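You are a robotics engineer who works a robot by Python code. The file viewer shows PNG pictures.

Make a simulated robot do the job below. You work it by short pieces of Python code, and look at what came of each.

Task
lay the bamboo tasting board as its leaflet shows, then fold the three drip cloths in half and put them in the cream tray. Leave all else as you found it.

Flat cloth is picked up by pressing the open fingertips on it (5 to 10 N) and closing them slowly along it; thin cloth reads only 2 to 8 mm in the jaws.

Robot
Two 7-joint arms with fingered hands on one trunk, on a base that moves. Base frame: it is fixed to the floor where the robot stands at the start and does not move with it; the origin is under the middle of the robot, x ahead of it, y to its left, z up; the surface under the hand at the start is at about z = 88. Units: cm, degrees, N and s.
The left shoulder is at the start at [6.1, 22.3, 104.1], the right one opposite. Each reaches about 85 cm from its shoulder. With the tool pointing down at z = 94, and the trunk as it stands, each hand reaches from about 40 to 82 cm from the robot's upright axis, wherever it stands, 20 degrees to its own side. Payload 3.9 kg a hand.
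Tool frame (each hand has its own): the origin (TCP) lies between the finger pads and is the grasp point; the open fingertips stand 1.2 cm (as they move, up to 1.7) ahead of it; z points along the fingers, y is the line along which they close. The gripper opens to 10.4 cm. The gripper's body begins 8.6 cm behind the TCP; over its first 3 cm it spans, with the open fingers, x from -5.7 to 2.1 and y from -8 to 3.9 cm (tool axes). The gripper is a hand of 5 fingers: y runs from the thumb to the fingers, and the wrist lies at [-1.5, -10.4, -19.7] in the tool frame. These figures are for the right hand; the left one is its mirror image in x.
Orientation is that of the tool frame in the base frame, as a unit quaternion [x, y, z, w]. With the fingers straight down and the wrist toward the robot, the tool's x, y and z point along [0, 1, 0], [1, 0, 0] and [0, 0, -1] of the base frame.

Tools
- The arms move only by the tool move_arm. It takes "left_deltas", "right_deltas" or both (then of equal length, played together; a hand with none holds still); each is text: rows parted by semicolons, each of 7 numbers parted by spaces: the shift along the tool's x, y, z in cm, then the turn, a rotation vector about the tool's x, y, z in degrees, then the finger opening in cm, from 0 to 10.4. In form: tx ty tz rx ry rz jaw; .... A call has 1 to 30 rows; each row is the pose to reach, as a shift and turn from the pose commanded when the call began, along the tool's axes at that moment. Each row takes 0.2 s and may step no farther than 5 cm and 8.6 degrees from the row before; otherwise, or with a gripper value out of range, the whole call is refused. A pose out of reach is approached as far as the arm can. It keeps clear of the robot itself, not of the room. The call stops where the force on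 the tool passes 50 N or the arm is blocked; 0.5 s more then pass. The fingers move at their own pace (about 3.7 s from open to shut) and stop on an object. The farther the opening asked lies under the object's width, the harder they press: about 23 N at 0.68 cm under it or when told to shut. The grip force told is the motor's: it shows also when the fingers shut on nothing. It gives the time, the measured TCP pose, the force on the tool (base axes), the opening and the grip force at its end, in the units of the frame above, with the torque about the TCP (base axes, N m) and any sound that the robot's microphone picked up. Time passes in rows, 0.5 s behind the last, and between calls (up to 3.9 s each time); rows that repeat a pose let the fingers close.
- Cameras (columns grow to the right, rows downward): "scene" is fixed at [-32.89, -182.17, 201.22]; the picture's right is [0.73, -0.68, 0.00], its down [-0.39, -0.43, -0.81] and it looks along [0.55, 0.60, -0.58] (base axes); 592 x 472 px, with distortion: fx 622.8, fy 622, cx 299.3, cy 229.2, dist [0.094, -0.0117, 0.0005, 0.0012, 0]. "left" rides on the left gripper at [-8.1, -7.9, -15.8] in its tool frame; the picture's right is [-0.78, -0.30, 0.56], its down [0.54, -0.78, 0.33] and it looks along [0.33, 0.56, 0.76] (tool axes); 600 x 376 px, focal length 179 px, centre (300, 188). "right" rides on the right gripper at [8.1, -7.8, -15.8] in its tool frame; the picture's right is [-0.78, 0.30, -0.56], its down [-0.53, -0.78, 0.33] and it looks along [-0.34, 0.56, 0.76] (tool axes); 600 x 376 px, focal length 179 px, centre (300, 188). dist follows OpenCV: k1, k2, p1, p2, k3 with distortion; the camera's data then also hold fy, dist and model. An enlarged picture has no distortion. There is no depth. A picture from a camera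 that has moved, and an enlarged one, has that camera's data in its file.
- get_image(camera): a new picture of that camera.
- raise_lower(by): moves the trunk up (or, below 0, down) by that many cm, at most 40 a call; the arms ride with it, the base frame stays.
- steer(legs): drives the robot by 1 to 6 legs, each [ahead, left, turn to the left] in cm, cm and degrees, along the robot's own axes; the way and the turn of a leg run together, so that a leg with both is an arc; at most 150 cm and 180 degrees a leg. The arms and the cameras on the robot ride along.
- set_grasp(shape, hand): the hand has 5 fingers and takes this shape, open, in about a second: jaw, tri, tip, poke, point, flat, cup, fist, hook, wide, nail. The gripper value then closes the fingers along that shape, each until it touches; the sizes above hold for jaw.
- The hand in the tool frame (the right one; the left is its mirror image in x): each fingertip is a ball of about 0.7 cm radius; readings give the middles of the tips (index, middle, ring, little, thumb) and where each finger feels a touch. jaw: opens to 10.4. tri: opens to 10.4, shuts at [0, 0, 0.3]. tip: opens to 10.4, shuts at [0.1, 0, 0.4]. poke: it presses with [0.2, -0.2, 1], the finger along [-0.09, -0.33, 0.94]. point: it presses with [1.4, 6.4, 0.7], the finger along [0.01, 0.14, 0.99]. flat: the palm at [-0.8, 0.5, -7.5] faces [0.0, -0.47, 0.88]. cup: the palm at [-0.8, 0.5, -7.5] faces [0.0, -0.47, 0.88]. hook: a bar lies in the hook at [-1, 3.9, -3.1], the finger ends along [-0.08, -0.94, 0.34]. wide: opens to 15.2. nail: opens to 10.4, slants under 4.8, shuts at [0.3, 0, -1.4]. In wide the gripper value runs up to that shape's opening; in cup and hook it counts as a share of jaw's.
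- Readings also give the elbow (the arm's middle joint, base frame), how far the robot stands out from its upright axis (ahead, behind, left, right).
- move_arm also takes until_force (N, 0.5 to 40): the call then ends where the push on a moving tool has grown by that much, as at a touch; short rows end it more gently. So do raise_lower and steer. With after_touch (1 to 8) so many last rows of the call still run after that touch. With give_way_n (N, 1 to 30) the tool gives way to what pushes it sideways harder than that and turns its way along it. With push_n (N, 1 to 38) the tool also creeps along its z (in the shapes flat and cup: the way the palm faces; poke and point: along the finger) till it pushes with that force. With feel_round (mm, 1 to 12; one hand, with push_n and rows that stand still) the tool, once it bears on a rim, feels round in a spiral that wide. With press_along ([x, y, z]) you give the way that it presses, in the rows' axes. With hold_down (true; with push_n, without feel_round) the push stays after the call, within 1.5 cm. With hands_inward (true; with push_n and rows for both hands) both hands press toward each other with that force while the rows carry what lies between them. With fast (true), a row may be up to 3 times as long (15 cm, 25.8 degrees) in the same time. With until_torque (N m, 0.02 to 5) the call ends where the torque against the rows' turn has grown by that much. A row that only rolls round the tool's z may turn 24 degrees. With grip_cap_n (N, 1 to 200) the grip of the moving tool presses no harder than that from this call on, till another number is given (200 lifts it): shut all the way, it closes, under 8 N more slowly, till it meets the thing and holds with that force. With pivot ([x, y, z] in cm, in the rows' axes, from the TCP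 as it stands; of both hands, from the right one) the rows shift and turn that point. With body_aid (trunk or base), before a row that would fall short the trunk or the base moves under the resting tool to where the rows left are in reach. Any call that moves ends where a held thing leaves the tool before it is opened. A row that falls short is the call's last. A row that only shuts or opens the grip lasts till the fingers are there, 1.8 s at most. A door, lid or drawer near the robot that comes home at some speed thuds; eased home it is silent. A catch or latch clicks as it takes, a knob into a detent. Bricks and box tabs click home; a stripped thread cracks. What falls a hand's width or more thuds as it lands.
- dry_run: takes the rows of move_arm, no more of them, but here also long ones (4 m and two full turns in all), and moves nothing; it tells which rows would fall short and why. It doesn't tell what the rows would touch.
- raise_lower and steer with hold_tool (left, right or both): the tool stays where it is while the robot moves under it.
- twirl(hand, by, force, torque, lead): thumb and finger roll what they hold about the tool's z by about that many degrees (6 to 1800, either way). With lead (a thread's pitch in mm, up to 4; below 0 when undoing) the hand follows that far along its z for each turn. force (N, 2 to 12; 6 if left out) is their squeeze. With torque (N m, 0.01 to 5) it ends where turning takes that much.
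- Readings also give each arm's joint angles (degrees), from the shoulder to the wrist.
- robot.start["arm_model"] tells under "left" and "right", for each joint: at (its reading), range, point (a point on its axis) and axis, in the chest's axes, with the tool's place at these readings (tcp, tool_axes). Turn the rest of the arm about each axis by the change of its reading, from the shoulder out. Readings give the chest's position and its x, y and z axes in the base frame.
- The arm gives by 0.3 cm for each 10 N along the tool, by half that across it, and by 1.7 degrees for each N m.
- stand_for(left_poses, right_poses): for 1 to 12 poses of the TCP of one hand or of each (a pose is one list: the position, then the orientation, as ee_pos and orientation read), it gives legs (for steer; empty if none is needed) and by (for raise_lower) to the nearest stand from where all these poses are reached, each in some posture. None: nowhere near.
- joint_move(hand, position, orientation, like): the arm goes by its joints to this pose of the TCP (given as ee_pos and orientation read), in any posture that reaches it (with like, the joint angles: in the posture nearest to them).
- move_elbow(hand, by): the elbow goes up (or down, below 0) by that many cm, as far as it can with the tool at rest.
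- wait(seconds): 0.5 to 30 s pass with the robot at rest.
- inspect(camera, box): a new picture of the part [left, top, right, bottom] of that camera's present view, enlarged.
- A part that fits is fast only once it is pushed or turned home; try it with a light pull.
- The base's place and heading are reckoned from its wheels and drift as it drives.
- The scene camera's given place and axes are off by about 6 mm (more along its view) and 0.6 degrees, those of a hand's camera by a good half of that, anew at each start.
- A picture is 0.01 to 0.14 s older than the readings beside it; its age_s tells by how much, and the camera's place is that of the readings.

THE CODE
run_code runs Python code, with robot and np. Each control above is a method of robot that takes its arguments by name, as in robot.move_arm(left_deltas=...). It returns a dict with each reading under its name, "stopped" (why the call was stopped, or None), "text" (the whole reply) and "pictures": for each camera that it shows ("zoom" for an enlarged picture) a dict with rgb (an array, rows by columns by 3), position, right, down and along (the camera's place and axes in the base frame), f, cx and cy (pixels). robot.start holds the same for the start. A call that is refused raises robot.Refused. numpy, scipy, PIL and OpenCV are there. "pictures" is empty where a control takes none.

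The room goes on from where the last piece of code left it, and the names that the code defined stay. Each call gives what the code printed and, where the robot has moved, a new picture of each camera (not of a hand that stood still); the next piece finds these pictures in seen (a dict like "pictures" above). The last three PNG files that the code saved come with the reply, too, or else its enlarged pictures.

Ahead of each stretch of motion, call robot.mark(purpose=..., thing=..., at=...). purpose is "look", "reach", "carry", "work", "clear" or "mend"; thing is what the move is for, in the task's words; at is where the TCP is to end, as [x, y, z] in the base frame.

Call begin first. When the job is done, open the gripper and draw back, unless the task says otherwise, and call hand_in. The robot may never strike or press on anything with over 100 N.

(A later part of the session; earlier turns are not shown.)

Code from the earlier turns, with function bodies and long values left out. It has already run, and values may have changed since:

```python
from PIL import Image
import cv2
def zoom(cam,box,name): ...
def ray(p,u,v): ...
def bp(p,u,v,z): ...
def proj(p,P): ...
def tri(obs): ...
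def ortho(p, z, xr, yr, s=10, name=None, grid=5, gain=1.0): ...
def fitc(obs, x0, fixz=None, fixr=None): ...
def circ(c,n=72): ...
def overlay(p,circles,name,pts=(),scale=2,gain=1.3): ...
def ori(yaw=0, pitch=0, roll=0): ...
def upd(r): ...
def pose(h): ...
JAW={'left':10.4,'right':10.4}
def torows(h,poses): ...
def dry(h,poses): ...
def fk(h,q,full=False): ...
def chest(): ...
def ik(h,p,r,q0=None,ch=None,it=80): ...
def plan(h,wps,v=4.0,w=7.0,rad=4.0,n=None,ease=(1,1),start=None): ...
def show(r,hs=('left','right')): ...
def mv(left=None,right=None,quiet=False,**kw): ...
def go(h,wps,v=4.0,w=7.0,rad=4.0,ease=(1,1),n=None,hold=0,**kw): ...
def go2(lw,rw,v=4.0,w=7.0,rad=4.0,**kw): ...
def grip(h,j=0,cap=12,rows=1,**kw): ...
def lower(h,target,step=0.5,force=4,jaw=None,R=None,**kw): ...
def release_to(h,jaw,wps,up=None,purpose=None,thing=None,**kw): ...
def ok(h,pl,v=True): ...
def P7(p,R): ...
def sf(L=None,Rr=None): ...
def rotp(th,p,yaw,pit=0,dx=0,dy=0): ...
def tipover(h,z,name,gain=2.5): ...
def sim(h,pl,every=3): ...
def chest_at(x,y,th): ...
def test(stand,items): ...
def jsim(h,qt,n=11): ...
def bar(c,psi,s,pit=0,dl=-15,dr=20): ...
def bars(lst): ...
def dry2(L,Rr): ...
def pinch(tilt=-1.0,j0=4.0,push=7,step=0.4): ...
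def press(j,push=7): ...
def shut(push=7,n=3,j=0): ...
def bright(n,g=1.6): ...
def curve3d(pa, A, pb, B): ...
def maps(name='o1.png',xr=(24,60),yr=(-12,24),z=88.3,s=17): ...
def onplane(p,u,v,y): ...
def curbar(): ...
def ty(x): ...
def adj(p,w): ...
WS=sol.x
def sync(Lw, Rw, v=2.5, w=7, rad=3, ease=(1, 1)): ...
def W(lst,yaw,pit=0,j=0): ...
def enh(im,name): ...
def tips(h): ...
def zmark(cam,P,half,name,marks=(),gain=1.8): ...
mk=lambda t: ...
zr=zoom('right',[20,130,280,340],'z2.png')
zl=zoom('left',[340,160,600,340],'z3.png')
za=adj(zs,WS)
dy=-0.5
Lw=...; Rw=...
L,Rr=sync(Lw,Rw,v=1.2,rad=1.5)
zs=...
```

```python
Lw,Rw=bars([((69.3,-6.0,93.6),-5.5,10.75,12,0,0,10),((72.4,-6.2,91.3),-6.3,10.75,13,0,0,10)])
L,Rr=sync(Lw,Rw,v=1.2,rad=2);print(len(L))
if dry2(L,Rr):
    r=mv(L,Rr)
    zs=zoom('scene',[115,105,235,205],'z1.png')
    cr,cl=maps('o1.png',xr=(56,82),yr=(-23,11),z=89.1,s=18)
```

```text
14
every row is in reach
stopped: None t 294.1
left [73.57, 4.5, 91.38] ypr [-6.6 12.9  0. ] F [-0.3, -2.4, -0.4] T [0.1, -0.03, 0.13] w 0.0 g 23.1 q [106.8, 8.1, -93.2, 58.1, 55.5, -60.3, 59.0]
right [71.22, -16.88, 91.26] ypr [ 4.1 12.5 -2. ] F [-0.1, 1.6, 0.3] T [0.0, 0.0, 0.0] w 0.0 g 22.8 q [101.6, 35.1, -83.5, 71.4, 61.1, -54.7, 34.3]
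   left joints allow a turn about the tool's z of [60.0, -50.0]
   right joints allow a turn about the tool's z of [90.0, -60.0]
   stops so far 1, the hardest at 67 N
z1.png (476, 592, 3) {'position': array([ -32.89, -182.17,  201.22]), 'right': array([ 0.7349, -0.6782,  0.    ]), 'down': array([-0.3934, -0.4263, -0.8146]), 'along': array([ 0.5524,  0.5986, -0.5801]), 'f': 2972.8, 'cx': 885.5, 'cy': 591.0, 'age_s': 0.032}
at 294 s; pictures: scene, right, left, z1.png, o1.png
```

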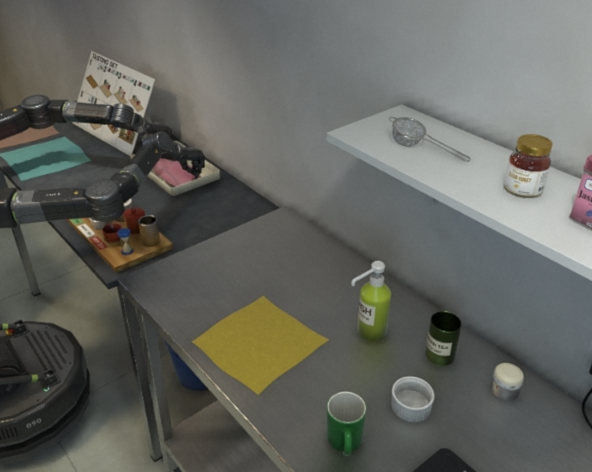

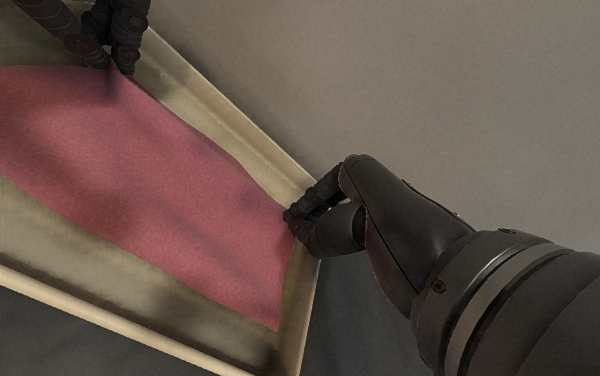

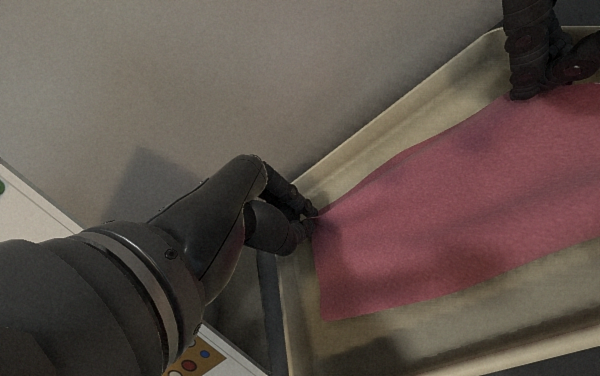

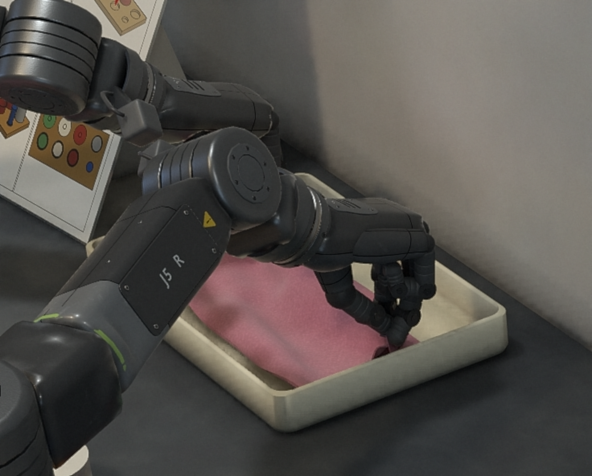

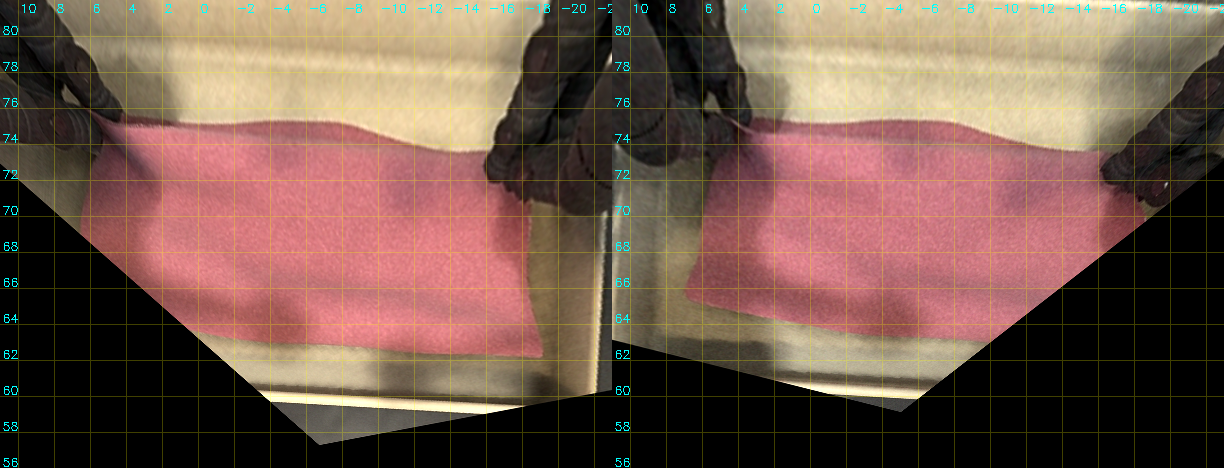

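```python
def zb(cam,box,name,g=1.5,e=0):
    z=robot.inspect(camera=cam,box=box)['pictures']['zoom']
    im=(255*(z['rgb']/255.)**(1/g)).astype(np.float32)
    if e:
        m=cv2.GaussianBlur(im,(0,0),20);s=cv2.GaussianBlur(im,(0,0),1.0);im=m+(s-m)*e
    Image.fromarray(np.clip(im,0,255).astype(np.uint8)).save(name);return z
zl=zb('left',[270,130,520,340],'z1.png',e=2.5)
zr=zb('right',[0,40,200,220],'z2.png',e=2.5)
zr2=zb('right',[130,150,350,350],'z3.png',e=2.5)
```

```text
at 294 s; pictures: z1.png, z2.png, z3.png
```

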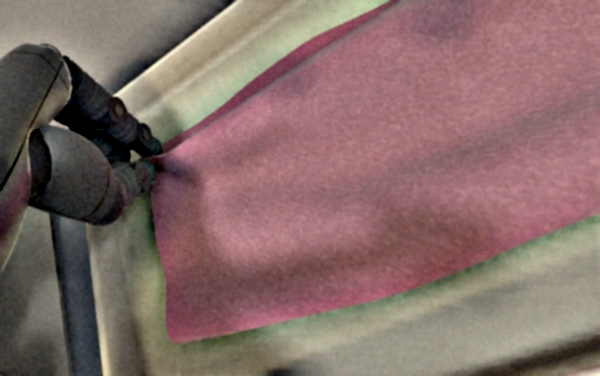

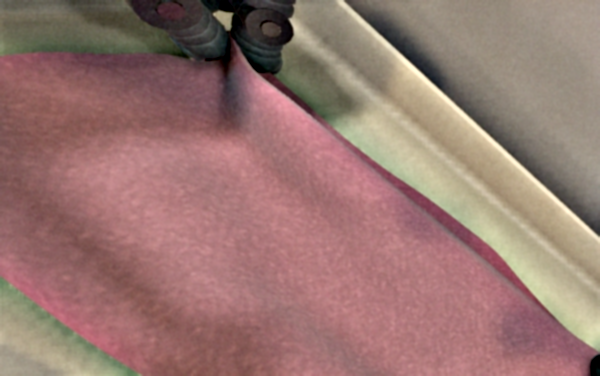

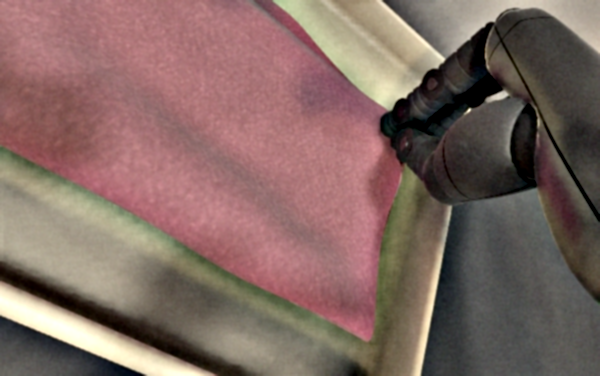

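```python
def release(fw=1.5,dz=-0.3,j=3.2,n=7,up=7,back=1.0):
    c,psi,s,dl,dr=curbar();out=[]
    d=np.array([np.cos(np.radians(psi)),np.sin(np.radians(psi)),0])
    for h in('left','right'):
        p,R=pose(h);rows=[]
        for k in range(n):
            t=(k+1)/n;rows.append((p+d*fw*t+[0,0,dz*min(1,2*t)],R,j))
        q=rows[-1][0]
        for z in (0.5,1.5,3,5,up-0.6,up): rows.append((q+[0,0,z]-d*back*max(0,z-3)/(up-3),R,j))
        out.append(rows)
    return out
L,Rr=release(1.5,-0.25)
if dry2(L,Rr):
    robot.mark(purpose='clear',thing='pink drip cloth',at=list(L[-1][0]))
    r=mv(L,Rr)
    zs=zoom('scene',[115,105,235,205],'z1.png')
    cr,cl=maps('o1.png',xr=(56,82),yr=(-23,11),z=89.1,s=18);enh(np.array(Image.open('o1.png')),'o2.png')
```

```text
every row is in reach
stopped: None t 297.2
left [74.06, 4.45, 98.09] ypr [-6.6 12.9  0. ] F [0.1, -0.5, -0.2] T [0.05, 0.0, 0.07] w 3.16 g 0.0 q [112.5, 5.8, -90.5, 52.1, 61.6, -63.4, 51.8]
right [71.65, -17.02, 98.04] ypr [ 4.  12.6 -2.1] F [0.0, 0.1, -0.2] T [-0.01, -0.02, -0.02] w 3.19 g 0.0 q [108.0, 32.7, -81.7, 66.5, 66.7, -59.9, 28.8]
   left joints allow a turn about the tool's z of [60.0, -40.0]
   right joints allow a turn about the tool's z of [80.0, -50.0]
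   stops so far 1, the hardest at 67 N
z1.png (476, 592, 3) {'position': array([ -32.89, -182.17,  201.22]), 'right': array([ 0.7349, -0.6782,  0.    ]), 'down': array([-0.3934, -0.4263, -0.8146]), 'along': array([ 0.5524,  0.5986, -0.5801]), 'f': 2972.8, 'cx': 885.5, 'cy': 591.0, 'age_s': 0.031}
at 297 s; pictures: scene, right, left, z1.png, o1.png, o2.png
```

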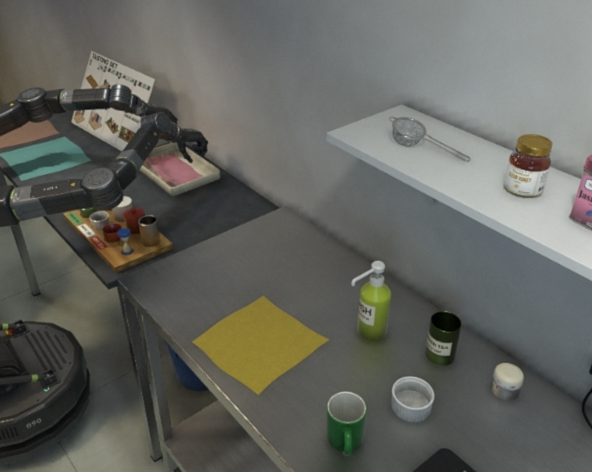

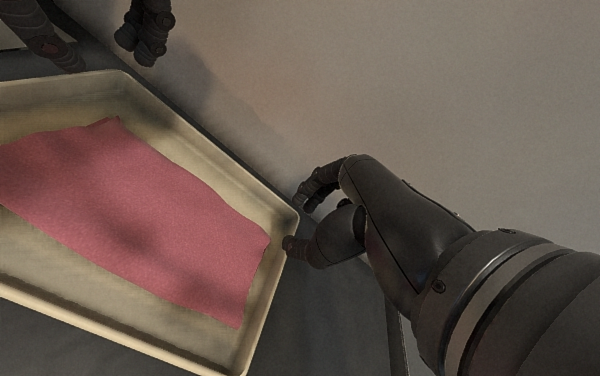

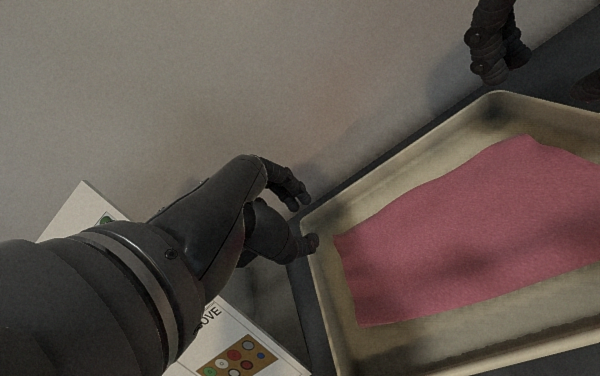

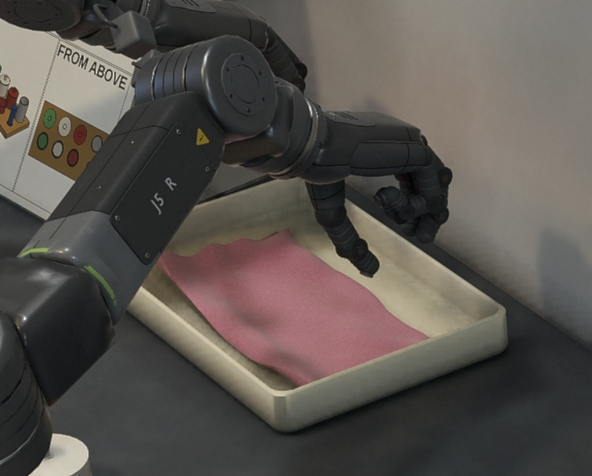

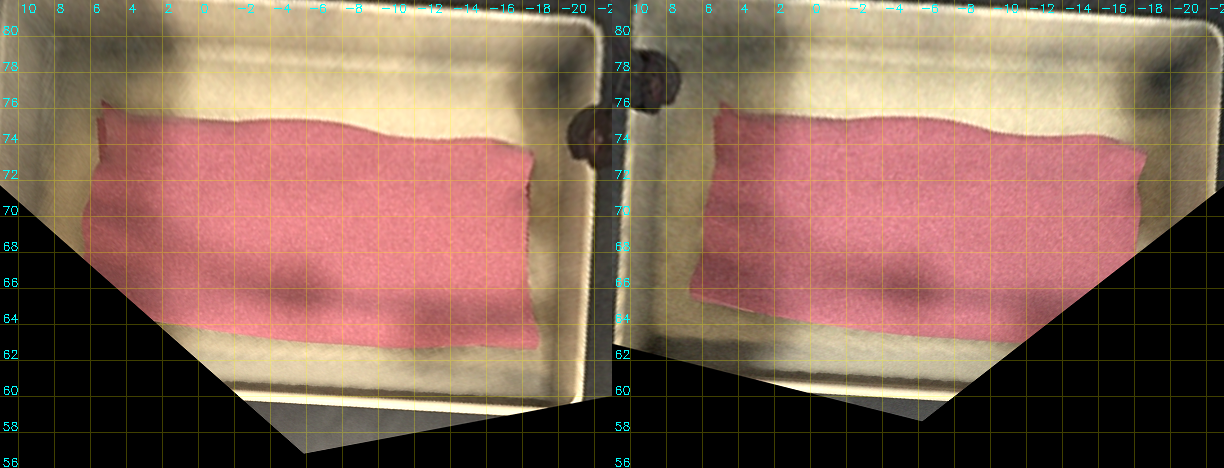

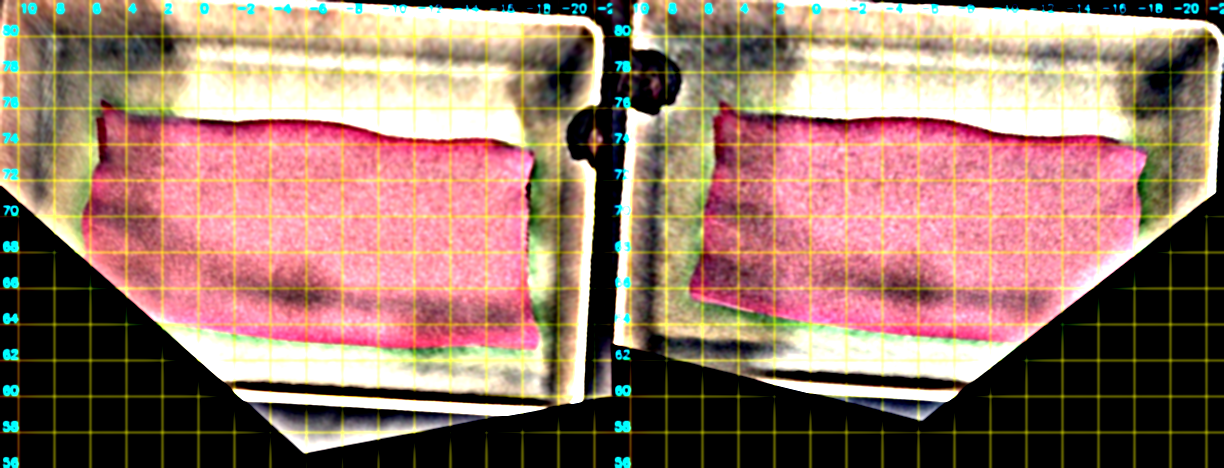

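```python
zs2=zoom('scene',[0,95,130,199],'z1.png')
ortho(adj(zs2,WS),88.4,(20,62),(14,80),16,'o1.png',grid=2,gain=1.3)
Lw,Rw=bars([((54,-1,100),-5,10.6,4,4.5,-3,12),((50.3,33.6,97),-4.3,10.1,0,4.5,-8,18),((50.3,33.6,92),-4.3,10.1,0,4.5,-8,18)])
L,Rr=sync(Lw,Rw,v=3.6,rad=9);print(len(L));dry2(L,Rr)
for h,pl in(('left',L),('right',Rr)): sim(h,pl)
```

```text
z1.png (476, 592, 3) {'position': array([ -32.89, -182.17,  201.22]), 'right': array([ 0.7349, -0.6782,  0.    ]), 'down': array([-0.3934, -0.4263, -0.8146]), 'along': array([ 0.5524,  0.5986, -0.5801]), 'f': 2869.8, 'cx': 1359.0, 'cy': 612.9, 'age_s': 0.031}
18
every row is in reach
0 [73.  5. 98.] [113.   7. -91.  56.  62. -65.  53.] 0.0 elbow [ 40.  31. 111.] wrist [ 59.   8. 115.]
3 [63.  7. 99.] [117.  20. -89.  84.  65. -77.  65.] 0.0 elbow [ 38.  38. 113.] wrist [ 50.  11. 117.]
6 [ 55.  14. 100.] [119.  34. -87. 105.  71. -84.  68.] 0.0 elbow [ 36.  46. 113.] wrist [ 44.  17. 119.]
9 [53. 24. 99.] [119.  52. -85. 114.  75. -81.  58.] 0.0 elbow [ 30.  54. 111.] wrist [ 42.  27. 118.]
12 [52. 34. 98.] [118.  68. -85. 115.  80. -78.  42.] 0.0 elbow [ 23.  60. 108.] wrist [ 42.  38. 117.]
15 [51. 44. 95.] [115.  81. -85. 112.  84. -73.  24.] 0.0 elbow [ 17.  63. 106.] wrist [ 41.  47. 115.]
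17 [51. 44. 92.] [112.  83. -88. 113.  82. -68.  25.] 0.0 elbow [ 16.  63. 105.] wrist [ 41.  47. 112.]
0 [ 71. -17.  98.] [108.  34. -82.  69.  67. -61.  30.] 0.0 elbow [ 30. -32. 108.] wrist [ 56. -19. 115.]
3 [ 61. -14.  99.] [111.  43. -81.  93.  69. -72.  41.] 0.0 elbow [ 27. -36. 109.] wrist [ 48. -16. 117.]
6 [ 53.  -7. 100.] [114.  41. -80. 106.  72. -81.  54.] 0.0 elbow [ 27. -35. 110.] wrist [ 42. -10. 119.]
9 [52.  3. 99.] [115.  26. -81. 105.  71. -84.  64.] 0.0 elbow [ 32. -28. 112.] wrist [ 41.   0. 118.]
12 [51. 14. 98.] [115.  10. -83.  96.  70. -85.  70.] 0.0 elbow [ 35. -19. 113.] wrist [ 40.  10. 117.]
15 [50. 23. 95.] [114.  -6. -85.  83.  68. -83.  72.] 0.0 elbow [ 36. -10. 112.] wrist [ 40.  20. 115.]
17 [50. 24. 92.] [111.  -6. -87.  85.  65. -82.  75.] 0.0 elbow [ 36. -10. 110.] wrist [ 40.  20. 112.]
at 297 s; pictures: scene, z1.png, o1.png
```

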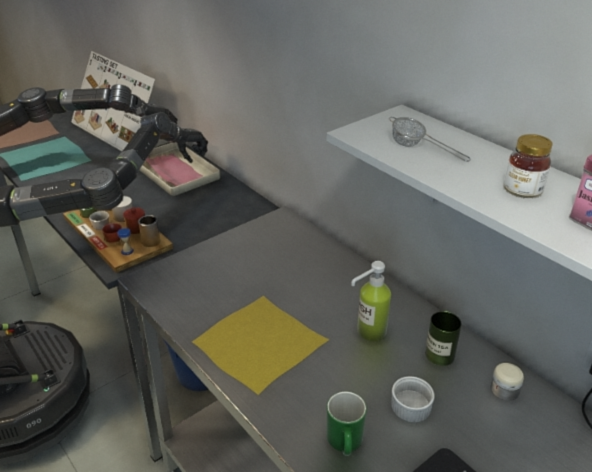

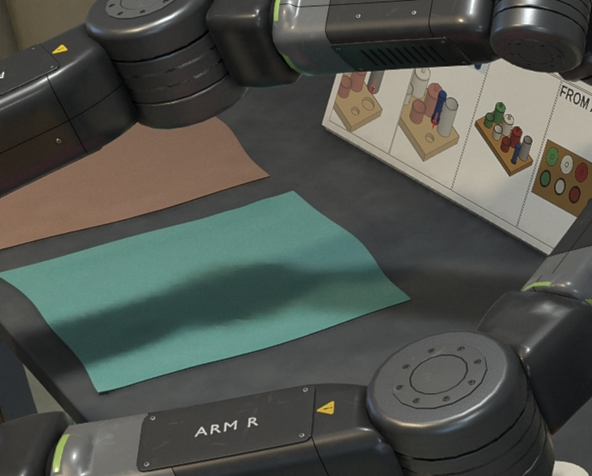

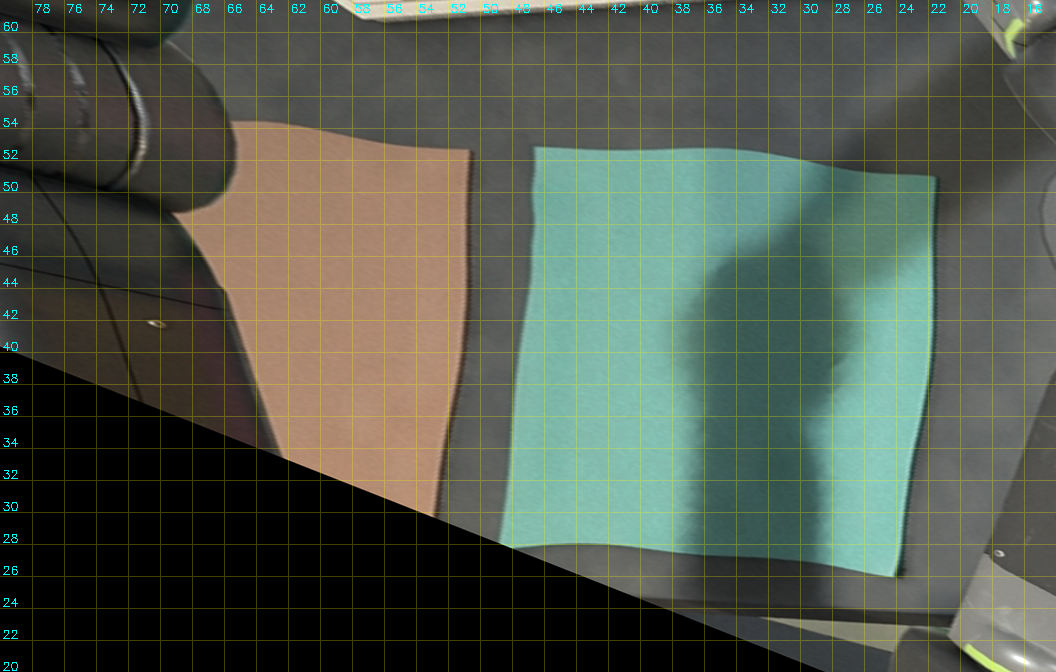

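```python
Lw,Rw=bars([((53.5,-1,100),-5,10.6,4,4.5,-3,11),((50.07,34.05,97),-4.5,10.48,0,4.5,-4,12),((50.07,34.05,91.2),-4.5,10.48,0,4.5,-4,12)])
L,Rr=sync(Lw,Rw,v=3.6,rad=9);print(len(L))
print([tuple(a[0].round(0)) for a in L[3:9]])
if dry2(L,Rr):
    robot.mark(purpose='reach',thing='teal drip cloth',at=[50.9,44.5,89.2])
    r=mv(L,Rr)
    cr,cl=maps('o1.png',xr=(42,58),yr=(18,52),z=88.4,s=18)
    tl=tips('left');tr=tips('right')
    z1,_=zmark('left',[51,44.5,89],55,'z1.png',mk(tl));z3,_=zmark('right',[49.3,23.6,89],55,'z3.png',mk(tr))
```

```text
19
[(np.float64(63.0), np.float64(7.0), np.float64(99.0)), (np.float64(60.0), np.float64(8.0), np.float64(99.0)), (np.float64(57.0), np.float64(10.0), np.float64(100.0)), (np.float64(55.0), np.float64(13.0), np.float64(100.0)), (np.float64(54.0), np.float64(16.0), np.float64(99.0)), (np.float64(53.0), np.float64(19.0), np.float64(99.0))]
every row is in reach
stopped: None t 302.3
left [50.83, 44.42, 91.12] ypr [-8.3  0.2  0.1] F [0.0, -0.2, -0.2] T [0.02, -0.01, 0.01] w 4.47 g 0.0 q [109.8, 83.7, -86.8, 114.7, 78.1, -68.2, 30.0]
right [49.29, 23.52, 90.95] ypr [ 7.5 -0.2 -0.3] F [-0.2, 0.5, 0.1] T [-0.07, -0.03, -0.04] w 4.32 g 0.0 q [112.7, -7.3, -90.5, 84.5, 65.8, -83.0, 81.7]
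   left joints allow a turn about the tool's z of [180.0, -150.0]
   right joints allow a turn about the tool's z of [40.0, -120.0]
   stops so far 1, the hardest at 67 N
at 302 s; pictures: scene, right, left, o1.png, z1.png, z3.png
```

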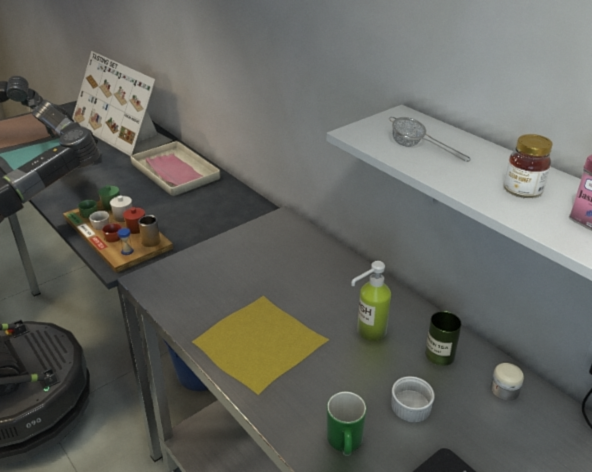

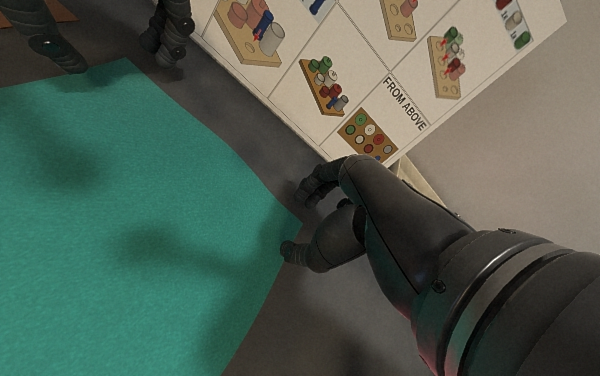

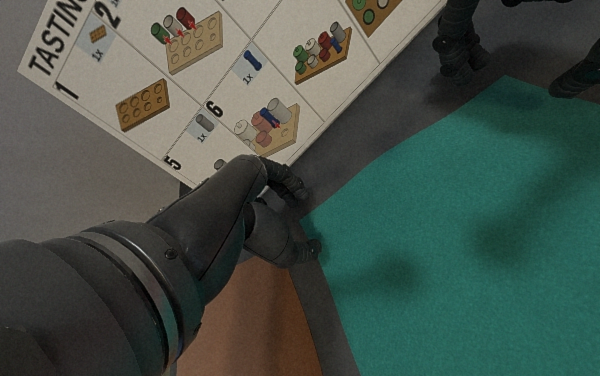

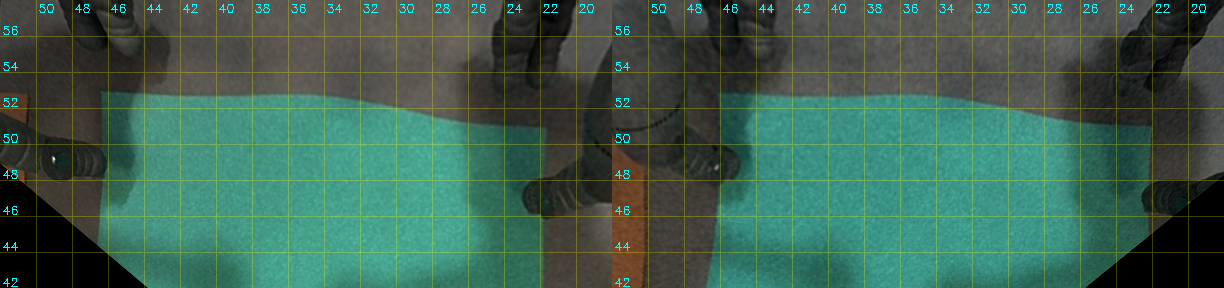

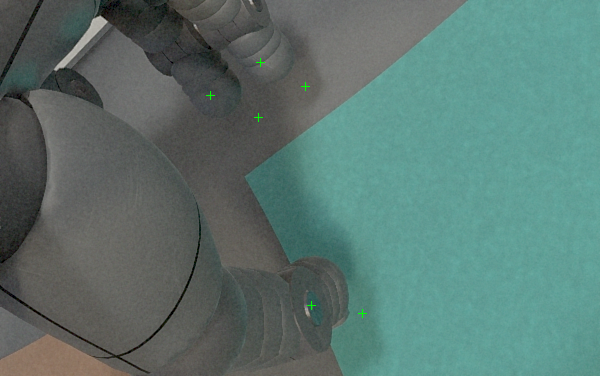

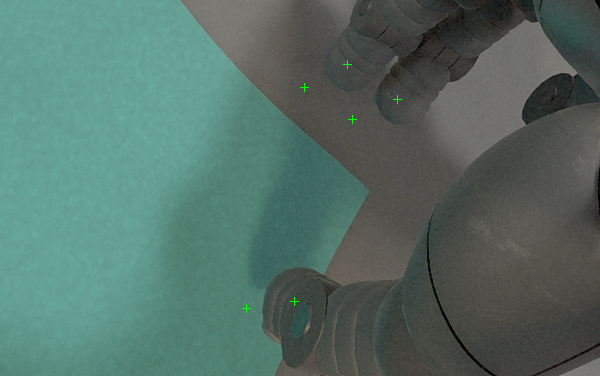

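```python
def pinch(pl,pr,j,push=6):
    RL=pose('left')[1];RR=pose('right')[1]
    L,Rr=sync([((pl[0],pl[1],89.9),RL,j)],[((pr[0],pr[1],89.9),RR,j)],v=1.0)
    mv(L,Rr,quiet=True)
    r=press(j,push)
    if r['stopped']: return r
    rows='; '.join(['0 0 0 0 0 0 0.35']*2)
    r=upd(robot.move_arm(left_deltas=rows,right_deltas=rows,push_n=push));JAW['left']=JAW['right']=0.35;show(r);print(r['left_fingertips'],r['right_fingertips'])
    return r
r=pinch((51.0,44.15),(49.25,23.85),4.5)
z1,_=zmark('left',pose('left')[0],60,'z1.png');z2,_=zmark('right',pose('left')[0],60,'z2.png');z3,_=zmark('right',pose('right')[0],60,'z3.png')
```

```text
stopped: None t 304.9
left [50.99, 44.09, 89.26] ypr [-8.3  0.2  0.1] F [-0.4, 0.4, 9.2] T [0.08, 0.24, 0.01] w 4.53 g 0.1 q [107.3, 83.5, -87.8, 115.0, 75.9, -65.4, 31.2]
right [49.17, 23.94, 89.18] ypr [ 7.5 -0.5 -0.1] F [0.2, -0.3, 6.9] T [-0.08, 0.19, -0.01] w 4.48 g 0.0 q [110.8, -8.2, -91.6, 83.9, 64.3, -82.1, 82.4]
   left_mean force [-0.47, -0.21, 8.27]
   right_mean force [0.08, 0.24, 7.78]
   left joints allow a turn about the tool's z of [180.0, -150.0]
   right joints allow a turn about the tool's z of [40.0, -120.0]
   stops so far 1, the hardest at 67 N
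stopped: None t 307.8
left [51.06, 44.14, 89.27] ypr [-8.2  0.6 -0. ] F [1.9, -1.1, 6.8] T [0.04, -0.06, 0.08] w 0.0 g 2.1 q [107.1, 83.7, -87.7, 115.2, 75.7, -64.9, 31.4]
right [49.19, 24.01, 89.22] ypr [ 7.5 -0.  -0.2] F [0.3, 0.9, 8.4] T [-0.05, -0.01, -0.06] w 0.08 g 2.5 q [110.8, -8.1, -91.7, 84.2, 63.8, -82.1, 82.9]
   left_mean force [2.1, -1.42, 6.4]
   right_mean force [-0.18, 1.03, 8.49]
   left joints allow a turn about the tool's z of [180.0, -150.0]
   right joints allow a turn about the tool's z of [40.0, -120.0]
   stops so far 1, the hardest at 67 N
[[-0.85, 0.27, 0.43], [0.94, 0.01, 0.35], [2.49, -0.58, -6.45], [3.76, -0.66, -7.02], [-0.19, -1.13, 0.23]] [[0.91, 0.28, 0.45], [-0.9, -0.1, 0.3], [-2.55, -0.42, -6.5], [-3.67, -0.57, -6.99], [0.19, -1.05, 0.17]]
at 308 s; pictures: scene, right, left, z1.png, z2.png, z3.png
```

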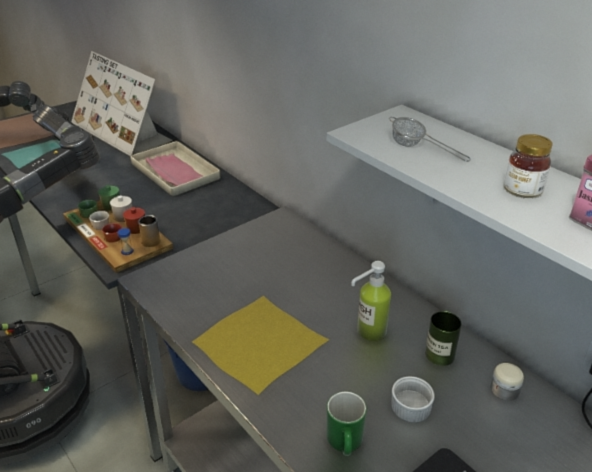

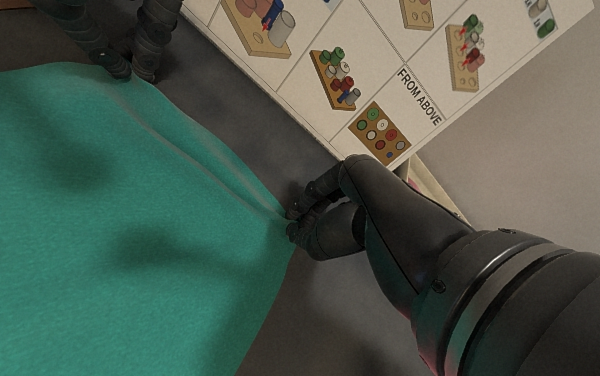

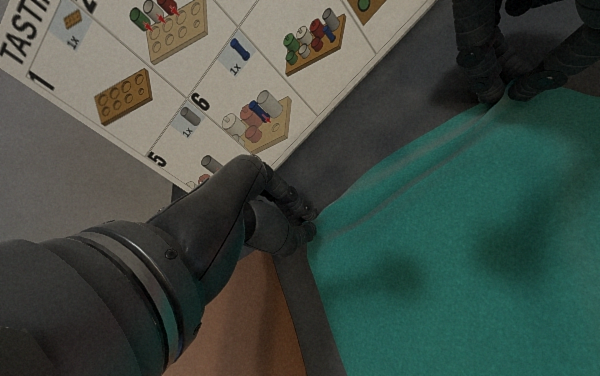

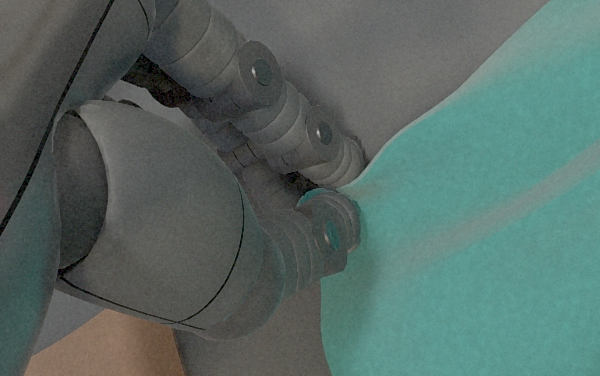

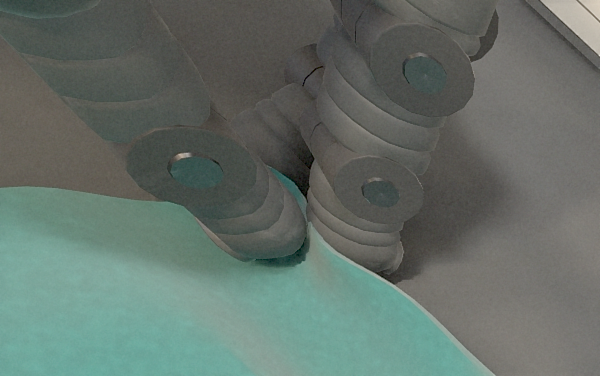

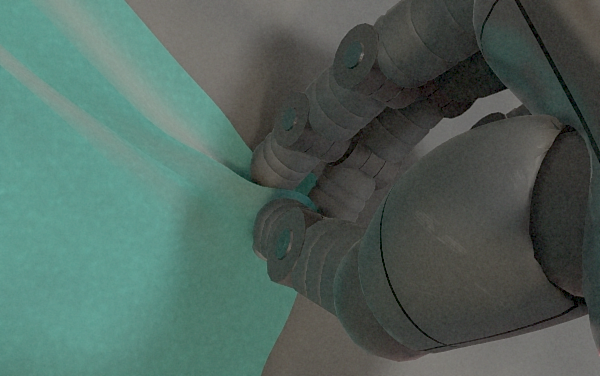

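```python
def squeeze_lift():
    out=[]
    for h in('left','right'):
        p,R=pose(h)
        out.append([(p+[-0.25*max(0,z-0.3),0,z],R,0) for z in(0.06,0.12,0.18,0.24,0.3,0.8,1.8,3.0,4.0,4.5)])
    return mv(*out)
robot.mark(purpose='carry',thing='teal drip cloth',at=[76.8,4.0,113])
r=squeeze_lift()
z1,_=zmark('left',pose('left')[0],80,'z1.png');z3,_=zmark('right',pose('right')[0],80,'z3.png')
```

```text
stopped: None t 310.7
left [49.97, 44.19, 93.38] ypr [-8.2  0.2  0.1] F [-0.2, -0.4, -0.9] T [0.02, -0.1, 0.02] w 0.0 g 23.1 q [110.6, 83.8, -83.1, 115.6, 80.0, -72.2, 30.0]
right [48.14, 23.93, 93.37] ypr [ 7.5 -0.2 -0.3] F [-0.4, 0.6, -0.3] T [-0.04, -0.06, -0.04] w 0.0 g 23.1 q [114.3, -7.8, -87.4, 84.9, 67.1, -86.2, 81.4]
   left joints allow a turn about the tool's z of [180.0, -150.0]
   right joints allow a turn about the tool's z of [40.0, -130.0]
   stops so far 1, the hardest at 67 N
at 311 s; pictures: scene, right, left, z1.png, z3.png
```

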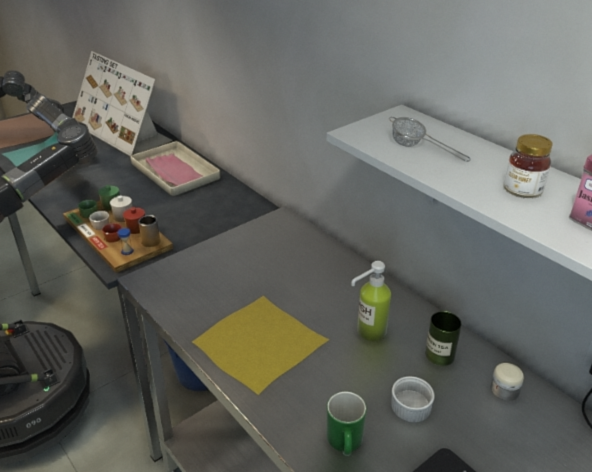

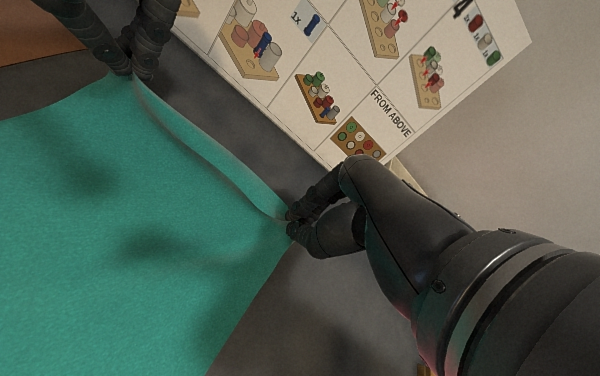

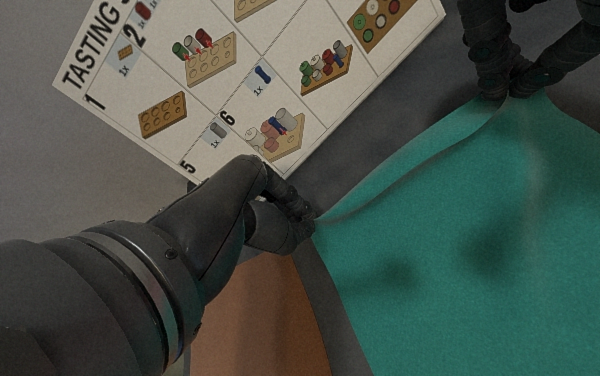

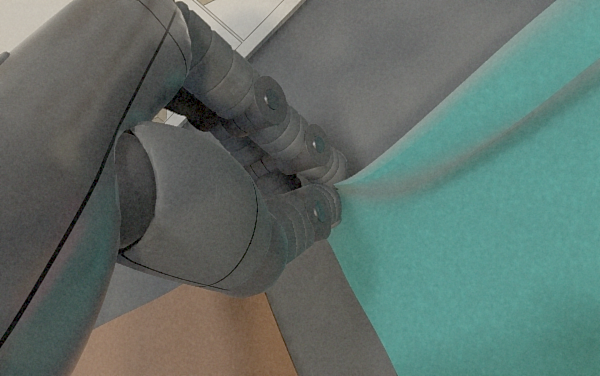

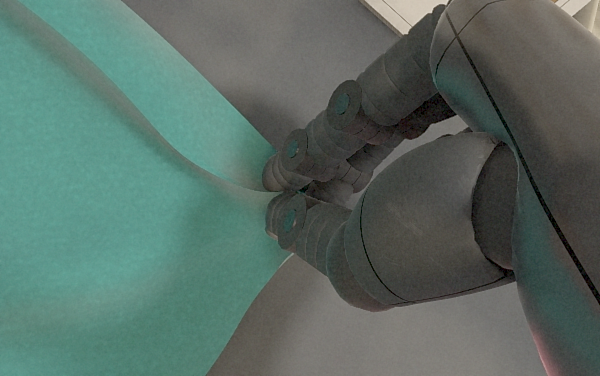

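```python
print(curbar())
Lw,Rw=bars([((46.5,33,114),-5,10.2,2,0,-4,12),((52,3,118),-4,10.2,9,0,-4,12),((62,-5.8,118),-3.5,10.2,16,0,-4,12),((73,ty(73)-0.2,117),-3.5,10.2,24,0,-4,12)])
L,Rr=sync(Lw,Rw,v=3.0,rad=9);print(len(L))
if len(L)<=30 and dry2(L,Rr):
    r=mv(L,Rr)
    zs=zoom('scene',[115,75,245,205],'z1.png')
    zr=zb('right',[20,130,280,340],'z2.png');zl=zb('left',[340,160,600,340],'z3.png')
```

```text
(array([49.055, 34.06 , 93.375]), np.float64(-5.161279010073222), np.float64(10.17124132050754), np.float64(-3.0274714767225737), np.float64(12.702680834804703))
26
every row is in reach
stopped: None t 317.1
left [73.51, 4.03, 117.06] ypr [-8.2 24.1  1.7] F [-0.1, -1.3, -0.9] T [0.06, -0.06, 0.16] w 0.0 g 23.5 q [126.4, 0.2, -83.8, 40.3, 62.8, -66.4, 40.8]
right [72.32, -16.32, 117.0] ypr [ 9.3 23.7 -5.1] F [-0.3, 0.2, -0.1] T [0.01, -0.02, 0.01] w 0.0 g 23.8 q [125.5, 26.6, -83.6, 52.9, 77.7, -59.6, 15.4]
   left joints allow a turn about the tool's z of [40.0, -30.0]
   right joints allow a turn about the tool's z of [70.0, -30.0]
   stops so far 1, the hardest at 67 N
z1.png (476, 592, 3) {'position': array([ -32.89, -182.17,  201.22]), 'right': array([ 0.7349, -0.6782,  0.    ]), 'down': array([-0.3934, -0.4263, -0.8146]), 'along': array([ 0.5524,  0.5986, -0.5801]), 'f': 2290.8, 'cx': 731.9, 'cy': 564.6, 'age_s': 0.044}
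at 318 s; pictures: scene, right, left, z1.png, z2.png, z3.png
```

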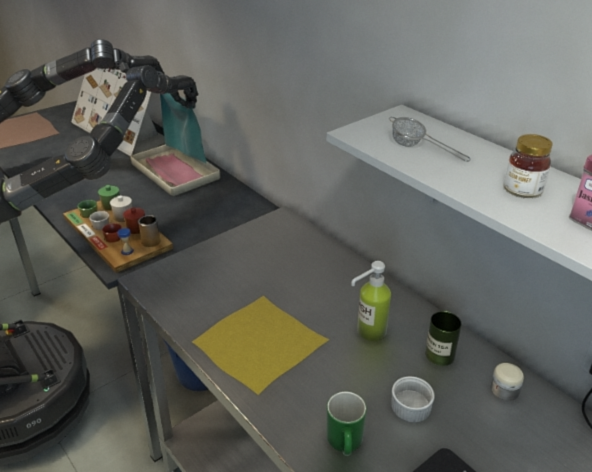

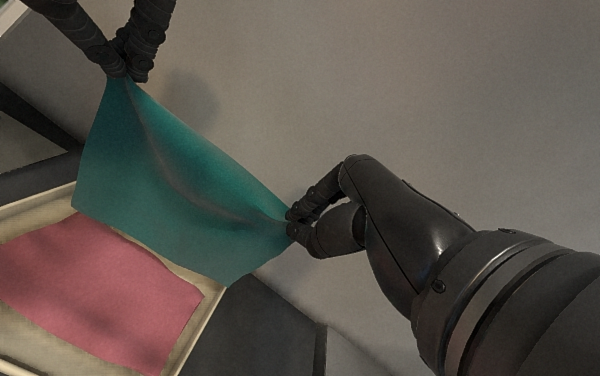

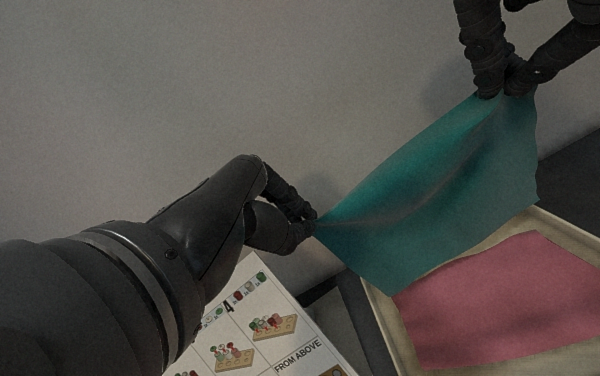

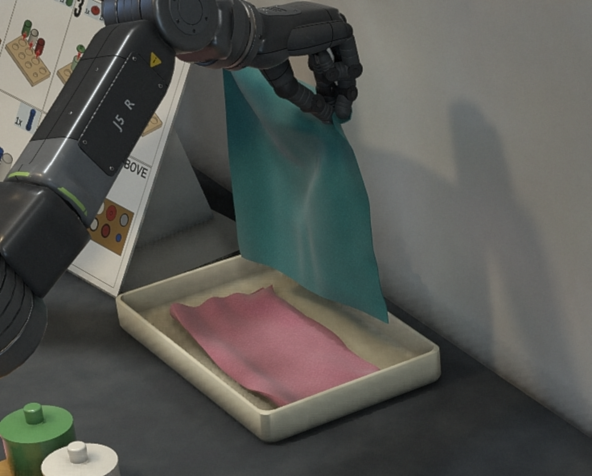

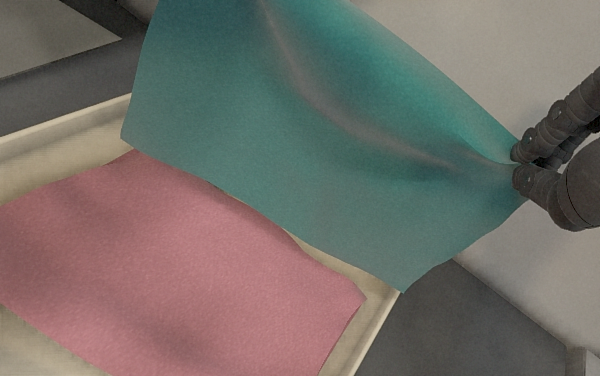

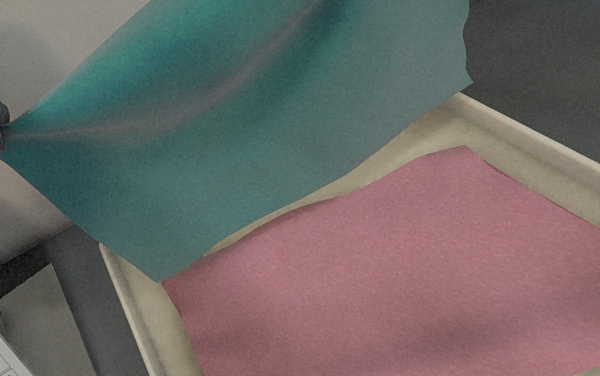

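```python
zs=zoom('scene',[115,75,245,205],'z1.png')
zr=zb('right',[20,60,320,340],'z2.png');zl=zb('left',[300,80,600,340],'z3.png')
```

```text
z1.png (476, 592, 3) {'position': array([ -32.89, -182.17,  201.22]), 'right': array([ 0.7349, -0.6782,  0.    ]), 'down': array([-0.3934, -0.4263, -0.8146]), 'along': array([ 0.5524,  0.5986, -0.5801]), 'f': 2290.8, 'cx': 731.9, 'cy': 564.6, 'age_s': 0.017}
at 318 s; pictures: z1.png, z2.png, z3.png
```

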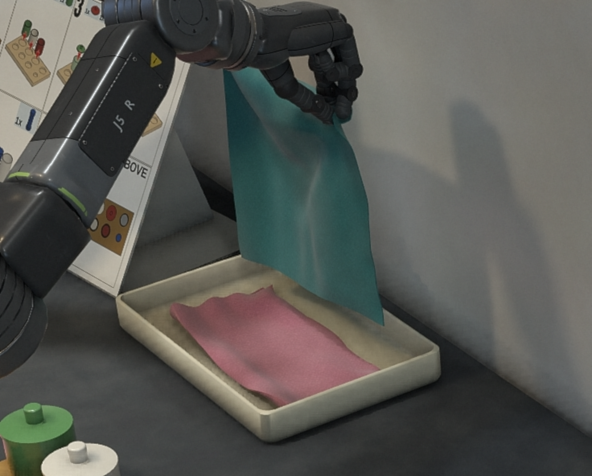

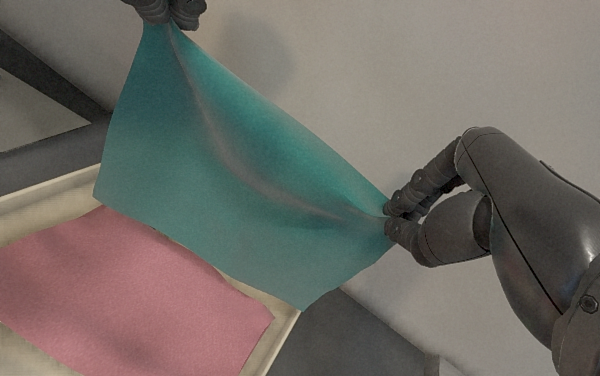

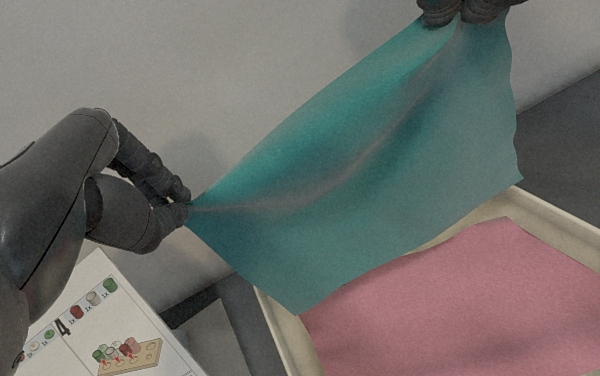

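```python
za=adj(zs,WS)
print('right corner',tri([(za,384,326),(zr,302,311),(zl,523,178)]))
print('left corner',tri([(za,241,257),(zr,94,196),(zl,299,315)]))
print('pink right far corner',tri([(zr,274,319),(zl,508,216)]))
for u,v in[(94,196),(140,222),(185,247),(240,281),(302,311)]:
    o,d=ray(zr,u,v);print((o+d*(94.3-o[2])/d[2]).round(1))
for u,v in[(241,257),(275,268),(310,292),(350,309),(384,326)]:
    print(bp(za,u,v,94.3).round(1))
print(bp(za,170,305,89.5),bp(za,170,305,90.5),bp(za,170,305,91.5))
```

```text
right corner (array([ 73.2450386 , -19.74025961,  95.43013574]), [array([-0.3,  0.2]), array([ 1.1, -0.4]), array([0. , 1.2])])
left corner (array([72.97014291,  4.66111426, 93.80278775]), [array([ 1.4, -1.6]), array([2.2, 3. ]), array([-1.9,  2.4])])
pink right far corner (array([ 73.26533025, -18.39124044,  90.06955214]), [array([ 0.9, -1. ]), array([1.5, 1.3])])
[72.9  4.8 94.3]
[73.   0.3 94.3]
[73.1 -4.5 94.3]
[ 73.  -11.5  94.3]
[ 73.7 -20.   94.3]
[72.2  3.6 94.3]
[73.4 -0.8 94.3]
[73.1 -7.4 94.3]
[ 74.  -13.   94.3]
[ 74.4 -18.   94.3]
[65.69397556  7.76640315 89.5       ] [64.81448235  6.06358121 90.5       ] [63.93498915  4.36075927 91.5       ]
at 318 s; pictures: none, as the robot has not moved
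```

```python
def tilt(Lw,Rw,dzs):
    return Lw,[(a[0]+[0,0,d],a[1],a[2]) for a,d in zip(Rw,dzs)]
dy=-0.25;s=10.28
Lw,Rw=bars([((76.1,ty(76.2)+dy,113.0),-6.0,s,26,0,-3,13),((75.9,ty(76)+dy,111.6),-6.0,s,26,0,-3,13),((71.2,ty(71.3)+dy,109.6),-5.5,s,22,0,-3,13),((62.5,ty(62.3)+dy,100.5),-4.5,s,12,0,-3,13)])
Lw,Rw=tilt(Lw,Rw,[-1.4]*4)
L,Rr=sync(Lw,Rw,v=1.2,rad=1.5);print(len(L))
if dry2(L,Rr):
    robot.mark(purpose='work',thing='teal drip cloth',at=list(Lw[-1][0]))
    r=mv(L,Rr)
    zs=zoom('scene',[115,105,235,205],'z1.png')
    cr,cl=maps('o1.png',xr=(56,82),yr=(-23,11),z=89.4,s=18)
```

```text
23
every row is in reach
stopped: None t 323.2
left [63.22, 4.62, 100.48] ypr [-7.5 12.   0.6] F [-0.3, -1.3, 0.2] T [0.1, 0.0, 0.11] w 0.0 g 23.1 q [116.8, 16.1, -88.7, 83.2, 60.0, -77.5, 67.6]
right [61.61, -15.9, 99.08] ypr [ 9.  11.9 -3. ] F [-0.1, 0.7, 0.0] T [-0.03, -0.01, -0.02] w 0.0 g 22.4 q [116.0, 46.8, -90.1, 94.1, 70.1, -62.1, 38.9]
   left joints allow a turn about the tool's z of [110.0, -80.0]
   right joints allow a turn about the tool's z of [140.0, -110.0]
   stops so far 1, the hardest at 67 N
z1.png (476, 592, 3) {'position': array([ -32.89, -182.17,  201.22]), 'right': array([ 0.7349, -0.6782,  0.    ]), 'down': array([-0.3934, -0.4263, -0.8146]), 'along': array([ 0.5524,  0.5986, -0.5801]), 'f': 2972.8, 'cx': 885.5, 'cy': 591.0, 'age_s': 0.022}
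at 323 s; pictures: scene, right, left, z1.png, o1.png
```

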